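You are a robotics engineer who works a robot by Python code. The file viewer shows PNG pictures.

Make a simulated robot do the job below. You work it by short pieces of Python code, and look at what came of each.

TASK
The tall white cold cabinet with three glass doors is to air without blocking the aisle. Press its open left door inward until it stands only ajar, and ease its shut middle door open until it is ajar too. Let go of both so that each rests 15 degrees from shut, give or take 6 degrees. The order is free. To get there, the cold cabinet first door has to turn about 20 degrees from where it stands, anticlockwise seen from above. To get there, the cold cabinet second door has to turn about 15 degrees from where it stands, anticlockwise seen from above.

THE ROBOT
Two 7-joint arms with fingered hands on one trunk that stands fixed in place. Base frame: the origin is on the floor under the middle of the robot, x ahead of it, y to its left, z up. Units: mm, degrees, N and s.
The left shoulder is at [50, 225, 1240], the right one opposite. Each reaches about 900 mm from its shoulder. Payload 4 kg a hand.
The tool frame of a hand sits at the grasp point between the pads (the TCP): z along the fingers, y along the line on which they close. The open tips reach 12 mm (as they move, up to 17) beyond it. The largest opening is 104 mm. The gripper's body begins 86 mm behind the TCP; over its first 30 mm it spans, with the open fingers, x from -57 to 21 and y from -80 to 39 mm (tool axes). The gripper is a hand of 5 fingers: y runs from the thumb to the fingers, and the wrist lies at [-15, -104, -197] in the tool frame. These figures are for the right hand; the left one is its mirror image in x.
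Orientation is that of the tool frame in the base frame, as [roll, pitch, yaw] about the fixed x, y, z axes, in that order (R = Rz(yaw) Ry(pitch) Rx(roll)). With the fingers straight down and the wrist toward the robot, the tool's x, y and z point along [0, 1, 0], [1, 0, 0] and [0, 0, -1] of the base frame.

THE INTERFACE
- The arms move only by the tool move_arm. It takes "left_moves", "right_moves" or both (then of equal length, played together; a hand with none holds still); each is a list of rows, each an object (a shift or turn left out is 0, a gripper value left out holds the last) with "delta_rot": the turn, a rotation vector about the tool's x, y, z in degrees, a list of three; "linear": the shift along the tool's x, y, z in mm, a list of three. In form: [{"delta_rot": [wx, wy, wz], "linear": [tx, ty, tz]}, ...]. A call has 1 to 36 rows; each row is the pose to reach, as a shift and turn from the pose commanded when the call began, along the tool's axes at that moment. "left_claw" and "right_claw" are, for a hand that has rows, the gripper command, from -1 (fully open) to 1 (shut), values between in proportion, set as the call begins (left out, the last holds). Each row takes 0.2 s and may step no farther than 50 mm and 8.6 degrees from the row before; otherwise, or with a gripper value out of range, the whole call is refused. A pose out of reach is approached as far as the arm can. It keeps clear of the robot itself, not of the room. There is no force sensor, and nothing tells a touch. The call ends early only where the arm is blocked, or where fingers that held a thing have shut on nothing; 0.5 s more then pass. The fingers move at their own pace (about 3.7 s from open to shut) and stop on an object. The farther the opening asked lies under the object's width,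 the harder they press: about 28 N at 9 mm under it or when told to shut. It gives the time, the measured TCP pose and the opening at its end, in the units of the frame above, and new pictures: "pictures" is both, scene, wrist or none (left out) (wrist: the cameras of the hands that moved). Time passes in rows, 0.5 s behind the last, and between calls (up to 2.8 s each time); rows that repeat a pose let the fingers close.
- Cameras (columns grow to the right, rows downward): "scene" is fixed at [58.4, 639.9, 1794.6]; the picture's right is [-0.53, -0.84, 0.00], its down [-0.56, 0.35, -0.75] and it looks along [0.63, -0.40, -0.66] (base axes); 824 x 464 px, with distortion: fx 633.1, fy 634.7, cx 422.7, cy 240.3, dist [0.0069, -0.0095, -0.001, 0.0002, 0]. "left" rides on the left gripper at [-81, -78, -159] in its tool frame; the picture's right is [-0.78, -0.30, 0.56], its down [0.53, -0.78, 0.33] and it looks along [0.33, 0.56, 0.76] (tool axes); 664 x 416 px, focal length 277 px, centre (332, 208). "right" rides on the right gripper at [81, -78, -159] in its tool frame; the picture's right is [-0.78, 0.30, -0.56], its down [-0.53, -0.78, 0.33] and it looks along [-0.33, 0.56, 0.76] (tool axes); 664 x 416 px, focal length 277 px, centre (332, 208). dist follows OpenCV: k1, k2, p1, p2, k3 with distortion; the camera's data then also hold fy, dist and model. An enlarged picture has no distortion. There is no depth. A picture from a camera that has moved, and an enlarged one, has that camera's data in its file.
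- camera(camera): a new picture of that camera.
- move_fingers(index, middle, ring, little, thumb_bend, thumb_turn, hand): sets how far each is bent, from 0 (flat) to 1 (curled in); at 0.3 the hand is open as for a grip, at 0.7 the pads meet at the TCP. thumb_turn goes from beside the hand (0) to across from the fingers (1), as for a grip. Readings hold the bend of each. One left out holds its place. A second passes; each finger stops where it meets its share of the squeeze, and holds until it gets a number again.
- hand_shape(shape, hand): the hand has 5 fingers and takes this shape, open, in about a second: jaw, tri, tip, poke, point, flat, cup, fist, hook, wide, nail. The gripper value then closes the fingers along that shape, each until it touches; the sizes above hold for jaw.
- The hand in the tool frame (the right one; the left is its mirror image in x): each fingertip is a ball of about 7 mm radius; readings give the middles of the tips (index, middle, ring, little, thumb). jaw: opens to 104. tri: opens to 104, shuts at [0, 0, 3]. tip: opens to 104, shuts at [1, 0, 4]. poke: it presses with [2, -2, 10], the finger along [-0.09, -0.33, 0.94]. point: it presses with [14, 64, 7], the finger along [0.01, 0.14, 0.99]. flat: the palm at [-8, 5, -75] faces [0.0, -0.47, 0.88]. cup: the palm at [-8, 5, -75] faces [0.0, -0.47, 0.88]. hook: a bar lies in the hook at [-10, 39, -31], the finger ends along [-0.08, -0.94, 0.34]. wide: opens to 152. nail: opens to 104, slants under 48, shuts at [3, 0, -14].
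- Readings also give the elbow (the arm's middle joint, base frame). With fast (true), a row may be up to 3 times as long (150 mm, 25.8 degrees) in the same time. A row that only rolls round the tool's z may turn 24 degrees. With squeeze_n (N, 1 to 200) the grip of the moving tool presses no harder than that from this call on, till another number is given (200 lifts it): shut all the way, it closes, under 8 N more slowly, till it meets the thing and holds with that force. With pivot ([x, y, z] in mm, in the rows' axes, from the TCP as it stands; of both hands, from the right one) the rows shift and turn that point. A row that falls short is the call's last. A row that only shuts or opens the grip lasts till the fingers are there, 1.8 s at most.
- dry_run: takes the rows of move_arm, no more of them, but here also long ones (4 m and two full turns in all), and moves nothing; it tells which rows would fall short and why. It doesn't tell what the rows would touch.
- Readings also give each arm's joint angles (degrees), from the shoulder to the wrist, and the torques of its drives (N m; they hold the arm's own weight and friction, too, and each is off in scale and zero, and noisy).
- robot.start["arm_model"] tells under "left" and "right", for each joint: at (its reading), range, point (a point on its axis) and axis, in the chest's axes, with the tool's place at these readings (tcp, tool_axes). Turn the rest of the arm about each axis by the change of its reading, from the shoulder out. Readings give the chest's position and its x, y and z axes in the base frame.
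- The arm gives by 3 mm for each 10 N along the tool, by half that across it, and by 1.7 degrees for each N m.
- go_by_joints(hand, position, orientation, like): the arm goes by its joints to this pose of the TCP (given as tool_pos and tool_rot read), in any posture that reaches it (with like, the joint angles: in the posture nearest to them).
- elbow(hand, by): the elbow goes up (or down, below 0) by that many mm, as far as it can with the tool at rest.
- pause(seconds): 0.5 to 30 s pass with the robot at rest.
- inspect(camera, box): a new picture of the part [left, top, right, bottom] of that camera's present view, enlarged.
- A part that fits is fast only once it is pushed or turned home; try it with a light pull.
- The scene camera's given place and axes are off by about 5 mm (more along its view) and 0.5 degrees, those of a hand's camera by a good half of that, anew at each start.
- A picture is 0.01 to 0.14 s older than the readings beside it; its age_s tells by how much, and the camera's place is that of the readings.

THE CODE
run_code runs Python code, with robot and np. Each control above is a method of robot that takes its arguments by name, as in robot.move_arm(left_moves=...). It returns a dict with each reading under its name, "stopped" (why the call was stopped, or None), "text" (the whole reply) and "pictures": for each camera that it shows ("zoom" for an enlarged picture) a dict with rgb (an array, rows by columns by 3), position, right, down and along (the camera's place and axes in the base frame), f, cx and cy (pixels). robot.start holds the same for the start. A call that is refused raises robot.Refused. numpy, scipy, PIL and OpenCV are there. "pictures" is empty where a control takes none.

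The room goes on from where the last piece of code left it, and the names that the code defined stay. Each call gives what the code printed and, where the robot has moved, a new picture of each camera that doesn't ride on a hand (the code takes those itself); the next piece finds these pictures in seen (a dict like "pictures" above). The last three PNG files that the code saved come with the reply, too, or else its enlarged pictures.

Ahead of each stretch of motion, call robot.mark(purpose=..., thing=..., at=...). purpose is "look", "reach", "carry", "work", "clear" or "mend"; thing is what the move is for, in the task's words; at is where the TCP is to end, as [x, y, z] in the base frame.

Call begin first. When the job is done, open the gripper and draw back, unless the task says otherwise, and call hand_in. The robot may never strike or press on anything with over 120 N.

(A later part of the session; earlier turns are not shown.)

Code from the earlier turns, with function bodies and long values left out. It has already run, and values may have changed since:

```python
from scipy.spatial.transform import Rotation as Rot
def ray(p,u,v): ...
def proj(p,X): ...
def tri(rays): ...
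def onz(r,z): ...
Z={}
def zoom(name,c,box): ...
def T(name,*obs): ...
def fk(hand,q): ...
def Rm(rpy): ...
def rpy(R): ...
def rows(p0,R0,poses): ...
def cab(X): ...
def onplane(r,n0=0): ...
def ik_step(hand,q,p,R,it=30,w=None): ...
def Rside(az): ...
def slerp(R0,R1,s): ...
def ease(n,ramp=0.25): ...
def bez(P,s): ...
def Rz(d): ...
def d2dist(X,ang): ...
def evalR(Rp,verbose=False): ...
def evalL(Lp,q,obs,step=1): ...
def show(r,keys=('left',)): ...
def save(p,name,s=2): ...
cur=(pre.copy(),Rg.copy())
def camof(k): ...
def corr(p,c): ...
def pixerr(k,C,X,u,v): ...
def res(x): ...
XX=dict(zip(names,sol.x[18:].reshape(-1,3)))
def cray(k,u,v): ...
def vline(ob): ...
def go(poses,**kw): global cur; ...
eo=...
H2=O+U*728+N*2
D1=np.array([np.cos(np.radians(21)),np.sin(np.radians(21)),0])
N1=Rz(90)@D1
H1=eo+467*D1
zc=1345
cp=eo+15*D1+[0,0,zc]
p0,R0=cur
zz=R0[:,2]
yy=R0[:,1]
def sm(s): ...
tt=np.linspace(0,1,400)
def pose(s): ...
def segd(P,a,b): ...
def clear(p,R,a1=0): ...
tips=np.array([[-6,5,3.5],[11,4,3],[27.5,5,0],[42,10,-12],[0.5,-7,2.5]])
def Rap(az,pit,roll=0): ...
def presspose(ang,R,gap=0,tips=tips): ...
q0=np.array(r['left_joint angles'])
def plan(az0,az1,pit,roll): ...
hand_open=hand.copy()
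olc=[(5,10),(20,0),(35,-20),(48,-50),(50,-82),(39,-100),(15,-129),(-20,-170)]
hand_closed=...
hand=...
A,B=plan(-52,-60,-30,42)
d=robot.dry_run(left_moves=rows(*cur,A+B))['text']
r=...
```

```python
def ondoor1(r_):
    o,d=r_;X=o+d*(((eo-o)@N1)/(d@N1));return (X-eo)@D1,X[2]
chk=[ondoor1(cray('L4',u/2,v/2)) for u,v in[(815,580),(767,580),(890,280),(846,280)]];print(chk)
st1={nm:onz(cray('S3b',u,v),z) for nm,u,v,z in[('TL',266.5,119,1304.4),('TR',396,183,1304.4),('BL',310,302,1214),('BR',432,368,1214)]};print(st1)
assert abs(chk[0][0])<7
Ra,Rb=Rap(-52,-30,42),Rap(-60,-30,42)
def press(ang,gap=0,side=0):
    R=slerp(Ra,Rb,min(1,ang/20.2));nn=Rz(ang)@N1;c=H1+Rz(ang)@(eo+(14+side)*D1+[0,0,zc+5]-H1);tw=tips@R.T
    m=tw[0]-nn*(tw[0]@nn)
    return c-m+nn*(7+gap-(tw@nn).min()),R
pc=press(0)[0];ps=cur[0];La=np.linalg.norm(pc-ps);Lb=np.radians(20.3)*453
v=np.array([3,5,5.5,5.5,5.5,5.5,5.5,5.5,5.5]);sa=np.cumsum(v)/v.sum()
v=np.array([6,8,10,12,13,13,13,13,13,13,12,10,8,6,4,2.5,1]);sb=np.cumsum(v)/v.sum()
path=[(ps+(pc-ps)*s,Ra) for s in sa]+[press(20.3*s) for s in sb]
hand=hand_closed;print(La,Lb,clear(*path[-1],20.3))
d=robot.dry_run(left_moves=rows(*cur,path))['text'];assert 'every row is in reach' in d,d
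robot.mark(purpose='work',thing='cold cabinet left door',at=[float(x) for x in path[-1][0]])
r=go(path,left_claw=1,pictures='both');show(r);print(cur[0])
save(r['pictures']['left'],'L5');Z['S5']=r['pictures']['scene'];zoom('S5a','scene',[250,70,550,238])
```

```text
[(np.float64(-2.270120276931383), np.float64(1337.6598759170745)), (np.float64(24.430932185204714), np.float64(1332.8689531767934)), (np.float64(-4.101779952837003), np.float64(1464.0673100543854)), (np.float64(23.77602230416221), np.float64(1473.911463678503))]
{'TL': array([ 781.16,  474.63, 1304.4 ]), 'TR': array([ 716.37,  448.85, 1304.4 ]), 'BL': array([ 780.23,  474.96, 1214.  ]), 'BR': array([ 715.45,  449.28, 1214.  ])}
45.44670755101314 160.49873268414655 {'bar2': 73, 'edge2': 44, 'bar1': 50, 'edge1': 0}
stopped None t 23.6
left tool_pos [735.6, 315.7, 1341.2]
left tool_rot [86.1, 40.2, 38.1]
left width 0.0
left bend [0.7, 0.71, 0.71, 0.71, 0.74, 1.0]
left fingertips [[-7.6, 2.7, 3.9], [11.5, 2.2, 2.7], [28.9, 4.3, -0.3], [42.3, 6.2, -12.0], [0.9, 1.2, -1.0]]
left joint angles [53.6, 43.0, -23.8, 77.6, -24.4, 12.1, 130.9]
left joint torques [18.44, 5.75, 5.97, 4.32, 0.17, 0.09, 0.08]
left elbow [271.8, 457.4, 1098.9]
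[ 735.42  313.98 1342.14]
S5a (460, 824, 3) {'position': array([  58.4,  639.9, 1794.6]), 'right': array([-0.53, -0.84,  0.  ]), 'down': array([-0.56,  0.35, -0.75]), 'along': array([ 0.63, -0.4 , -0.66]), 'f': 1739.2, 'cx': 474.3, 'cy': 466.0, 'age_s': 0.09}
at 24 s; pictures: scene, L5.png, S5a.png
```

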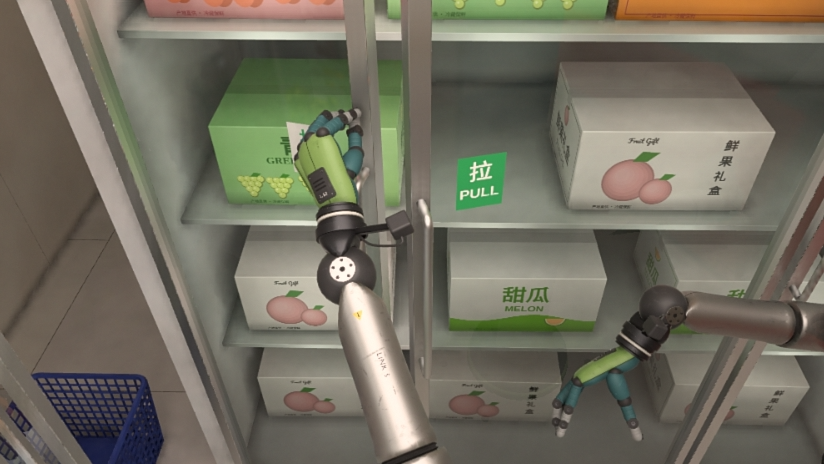

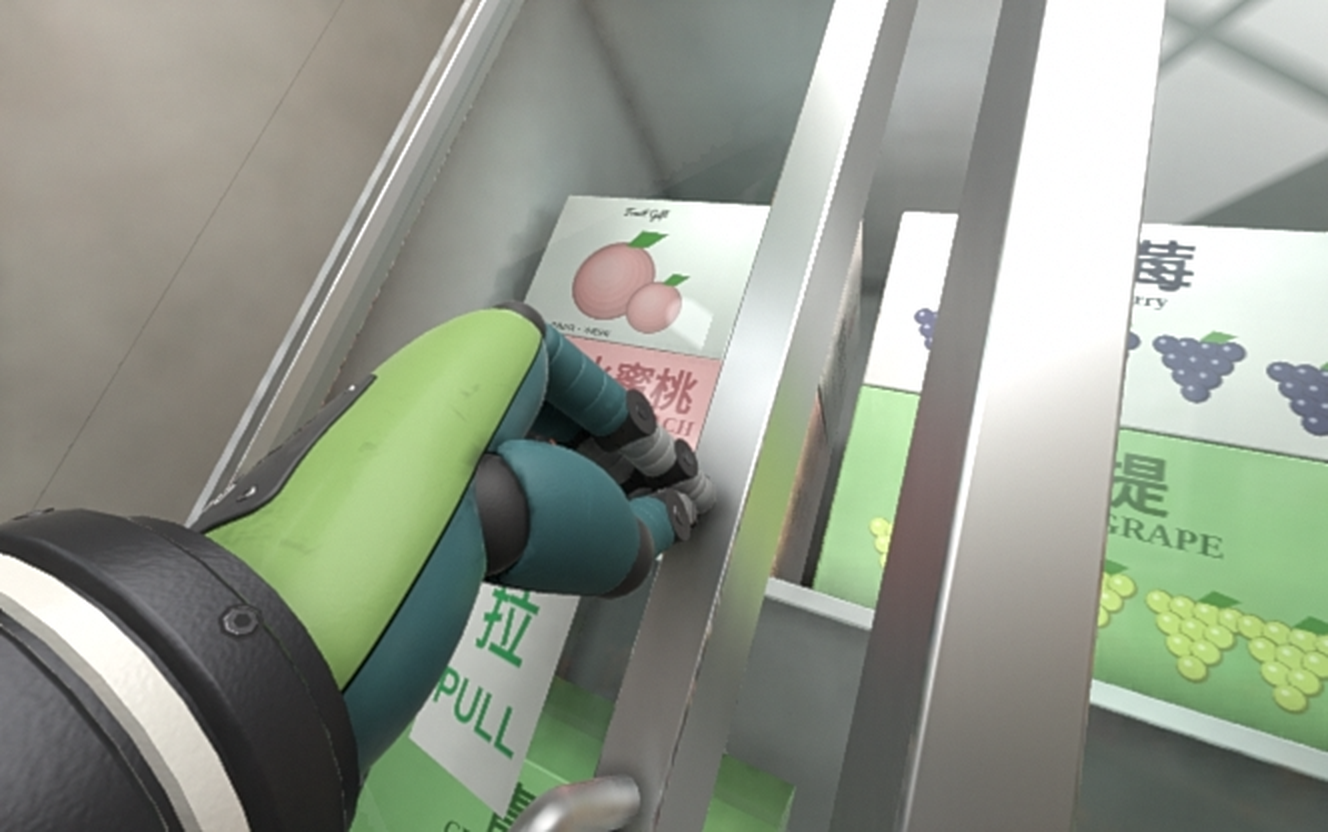

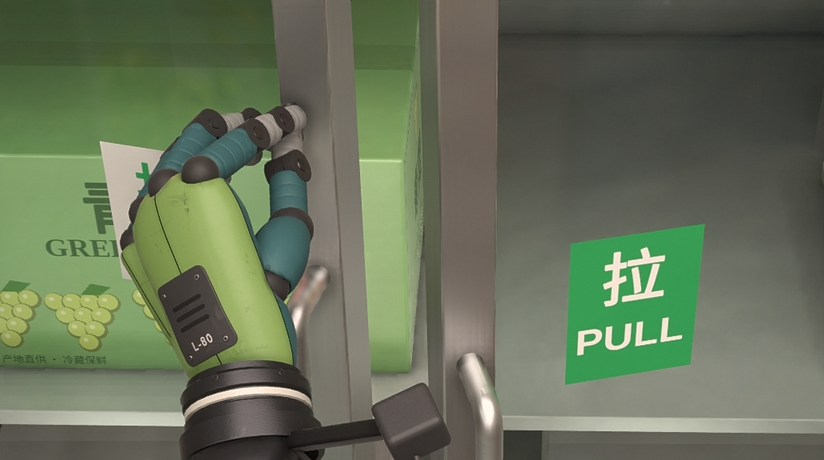

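```python
def turn(H,a,b):
    a=(a-H)[:2];b=(b-H)[:2];return np.degrees(np.arctan2(a[0]*b[1]-a[1]*b[0],a@b)),np.linalg.norm(b)-np.linalg.norm(a)
t1=turn(H1,st1['TL'],onz(cray('S5a',99.5,141),1304.4));t2=turn(H1,XX['h1topbase'],onz(cray('S5a',319,274),1249.5));print(t1,t2)
ang1=35.2-t1[0];print('door1',ang1)
p0,R0=cur;nn=Rz(20.3)@N1
pe=np.array([545,420,1330.])
v=np.array([8,15,22,27,29,29,29,26,20,14,8,3]);s_=np.cumsum(v)/v.sum()
path=[(bez([p0,p0+nn*90,pe],s),slerp(R0,Rap(-48,-30,42),sm(s))) for s in s_]
hand=hand_open;q=np.array(r['left_joint angles'])
for p,R in path:
    q,e=ik_step('left',q,p,R);print(p.round(),q.round(),fk('left',q)[2][3].round(),clear(p,R,20.3))
d=robot.dry_run(left_moves=rows(*cur,path))['text'];assert 'every row is in reach' in d,d
assert abs(ang1-15)<2.5 and min(clear(*a,20.3)['edge2'] for a in path)>25 and min(clear(*a,20.3)['bar1'] for a in path)>20
robot.mark(purpose='clear',thing='cold cabinet left door',at=[float(x) for x in pe])
r=go(path,left_claw=-1,pictures='both');show(r,('left','right'))
save(r['pictures']['left'],'L6');zoom('S6a','scene',[250,70,550,238])
save(robot.camera(camera='right')['pictures']['right'],'R6')
```

```text
(np.float64(20.538990623926175), np.float64(-0.1922893814305553)) (np.float64(20.668264330979202), np.float64(-1.999330359164901))
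door1 14.661009376073828
[ 731.  319. 1342.] [ 53.  44. -23.  78. -24.  12. 131.] [ 268.  462. 1099.] {'bar2': 74, 'edge2': 35, 'bar1': 44, 'edge1': 4}
[ 723.  327. 1342.] [ 52.  45. -23.  80. -24.  12. 132.] [ 259.  469. 1098.] {'bar2': 80, 'edge2': 38, 'bar1': 46, 'edge1': 16}
[ 709.  339. 1342.] [ 49.  48. -21.  83. -23.  11. 132.] [ 245.  479. 1096.] {'bar2': 80, 'edge2': 40, 'bar1': 52, 'edge1': 34}
[ 691.  353. 1341.] [ 45.  50. -18.  87. -22.   9. 132.] [ 226.  491. 1093.] {'bar2': 83, 'edge2': 47, 'bar1': 57, 'edge1': 56}
[ 669.  368. 1340.] [ 40.  53. -14.  92. -22.   6. 132.] [ 202.  502. 1088.] {'bar2': 85, 'edge2': 54, 'bar1': 70, 'edge1': 81}
[ 645.  381. 1338.] [ 33.  56.  -8.  97. -21.   3. 132.] [ 176.  513. 1084.] {'bar2': 88, 'edge2': 64, 'bar1': 87, 'edge1': 108}
[ 619.  394. 1336.] [ 25.  58.  -1. 102. -21.   1. 133.] [ 149.  521. 1080.] {'bar2': 93, 'edge2': 81, 'bar1': 110, 'edge1': 136}
[ 594.  404. 1334.] [ 17.  59.   6. 106. -20.  -0. 133.] [ 122.  527. 1077.] {'bar2': 101, 'edge2': 101, 'bar1': 133, 'edge1': 162}
[ 573.  411. 1332.] [ 10.  60.  13. 110. -20.  -1. 134.] [ 100.  530. 1075.] {'bar2': 111, 'edge2': 119, 'bar1': 153, 'edge1': 183}
[ 557.  416. 1331.] [  5.  60.  18. 112. -19.  -1. 134.] [  84.  531. 1073.] {'bar2': 119, 'edge2': 132, 'bar1': 168, 'edge1': 199}
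[ 548.  419. 1330.] [  2.  60.  21. 113. -19.  -0. 134.] [  74.  532. 1072.] {'bar2': 124, 'edge2': 140, 'bar1': 177, 'edge1': 208}
[ 545.  420. 1330.] [  1.  60.  22. 113. -19.  -0. 134.] [  71.  532. 1072.] {'bar2': 126, 'edge2': 143, 'bar1': 180, 'edge1': 211}
stopped None t 26.8
left tool_pos [545.1, 420.5, 1330.8]
left tool_rot [86.3, 40.0, 49.9]
left width 99.2
left bend [0.3, 0.3, 0.3, 0.3, 0.33, 0.97]
left fingertips [[-5.8, 59.0, 3.2], [11.6, 59.0, 4.3], [29.1, 58.6, -0.3], [43.0, 56.6, -19.2], [0.5, -59.0, 1.8]]
left joint angles [0.7, 60.3, 21.7, 113.0, -18.5, -0.2, 134.0]
left joint torques [8.44, 13.01, 6.61, 2.27, -0.02, 0.2, 0.03]
left elbow [70.0, 534.5, 1072.3]
right tool_pos [362.1, 115.9, 896.7]
right tool_rot [-163.2, -44.3, 124.2]
right width 103.7
right bend [0.3, 0.3, 0.3, 0.3, 0.3, 0.97]
right fingertips [[6.2, 58.1, 2.7], [-10.4, 59.6, 4.5], [-28.1, 59.0, -1.0], [-43.0, 56.6, -19.5], [0.3, -59.3, 2.3]]
right joint angles [35.6, 18.9, -57.7, 102.8, 68.5, -65.3, 33.3]
right joint torques [13.82, -1.7, 5.59, 4.69, 0.46, 0.72, -0.16]
right elbow [253.9, -322.1, 973.1]
S6a (460, 824, 3) {'position': array([  58.4,  639.9, 1794.6]), 'right': array([-0.53, -0.84,  0.  ]), 'down': array([-0.56,  0.35, -0.75]), 'along': array([ 0.63, -0.4 , -0.66]), 'f': 1739.2, 'cx': 474.3, 'cy': 466.0, 'age_s': 0.108}
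at 27 s; pictures: scene, L6.png, S6a.png, R6.png
```

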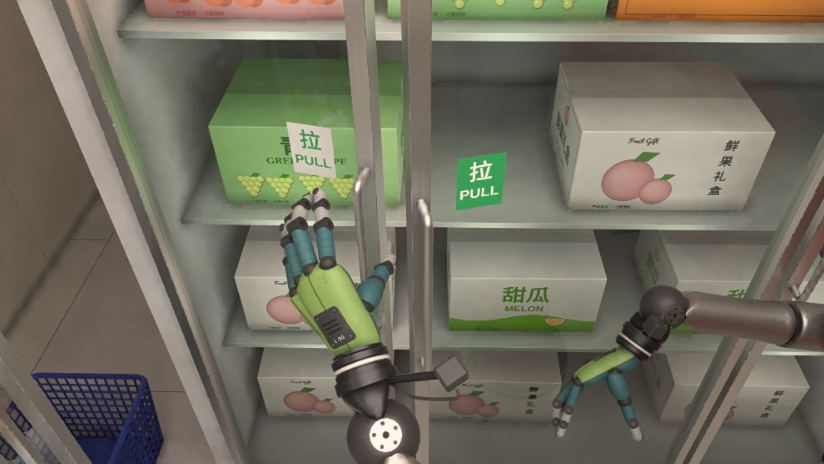

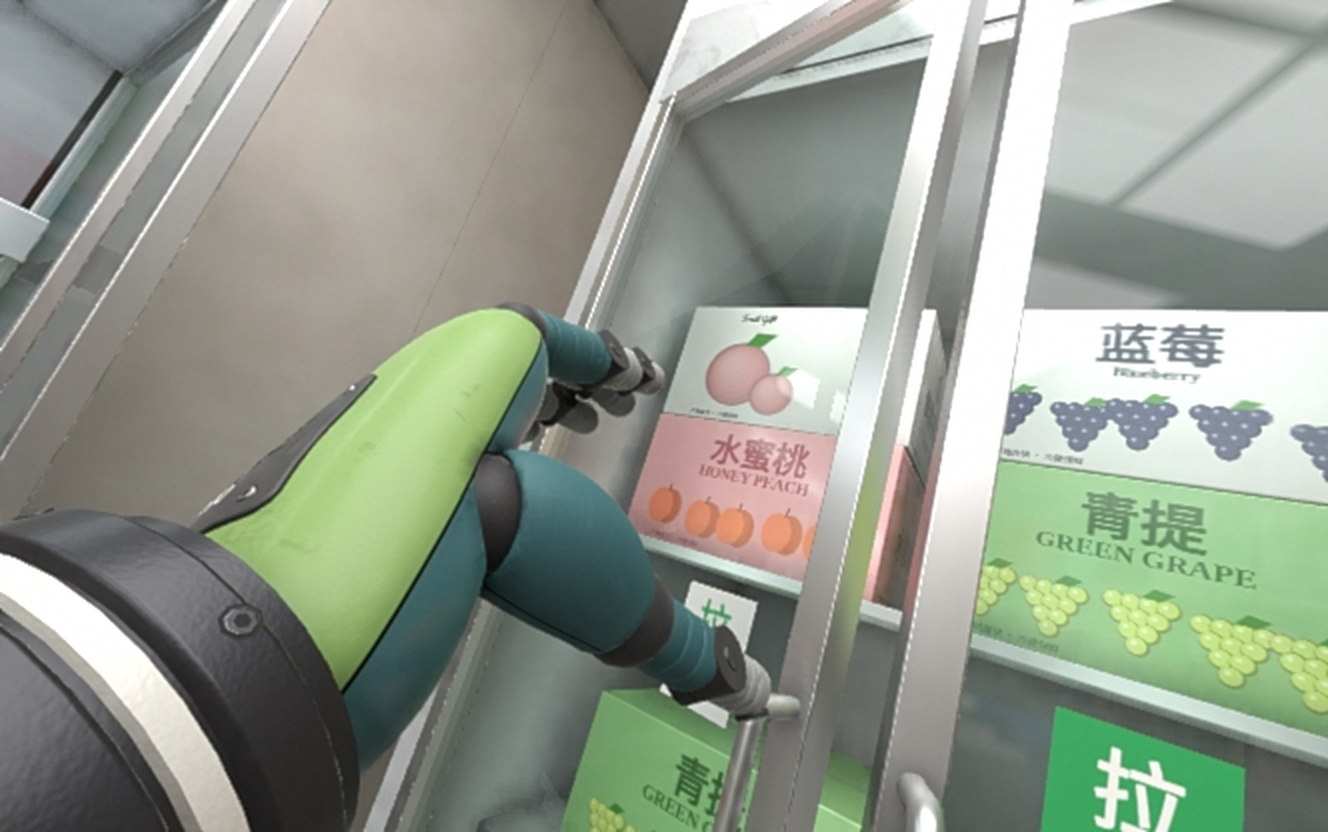

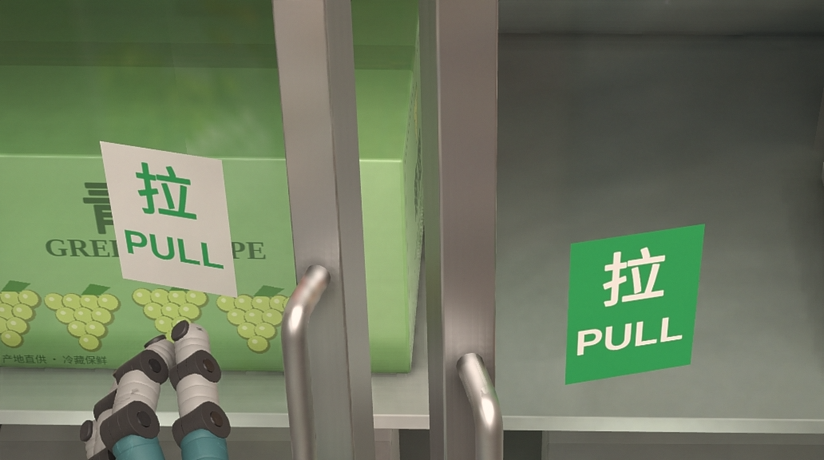

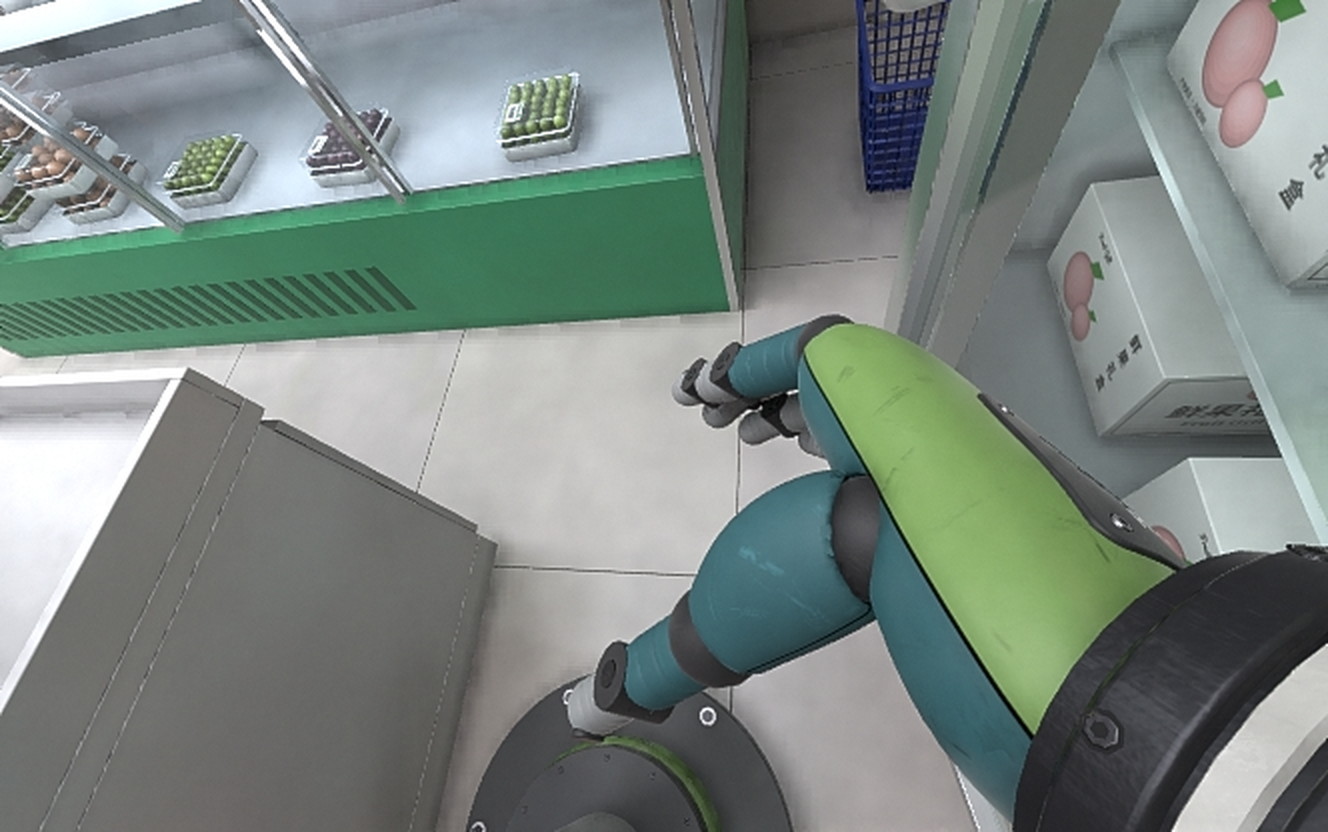

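```python
f1={nm:onz(cray('S6a',u,v),st1[nm][2]) for nm,u,v in[('TL',100,141),('TR',222,160),('BL',122,277),('BR',237,297)]}
print('left door',[round(35.2-turn(H1,st1[k],f1[k])[0],1) for k in f1])
dd=(f1['TL']-f1['TR']+f1['BL']-f1['BR']);print('left door by sticker direction',56.2-np.degrees(np.arctan2(dd[1],dd[0])))
print('middle door',[round(turn(H2,XX[k],onz(cray('S6a',u,v),XX[k][2]))[0],1) for k,u,v in[('st1',570,243),('st2',705,223),('st3',565.5,384),('st4',691,363)]])
```

```text
left door [np.float64(14.7), np.float64(14.8), np.float64(14.5), np.float64(14.6)]
left door by sticker direction 14.558729409440978
middle door [np.float64(15.1), np.float64(15.1), np.float64(15.2), np.float64(15.0)]
at 27 s; pictures: none, as the robot has not moved
```

Request:
hand_in()

```text
Handed in.
```

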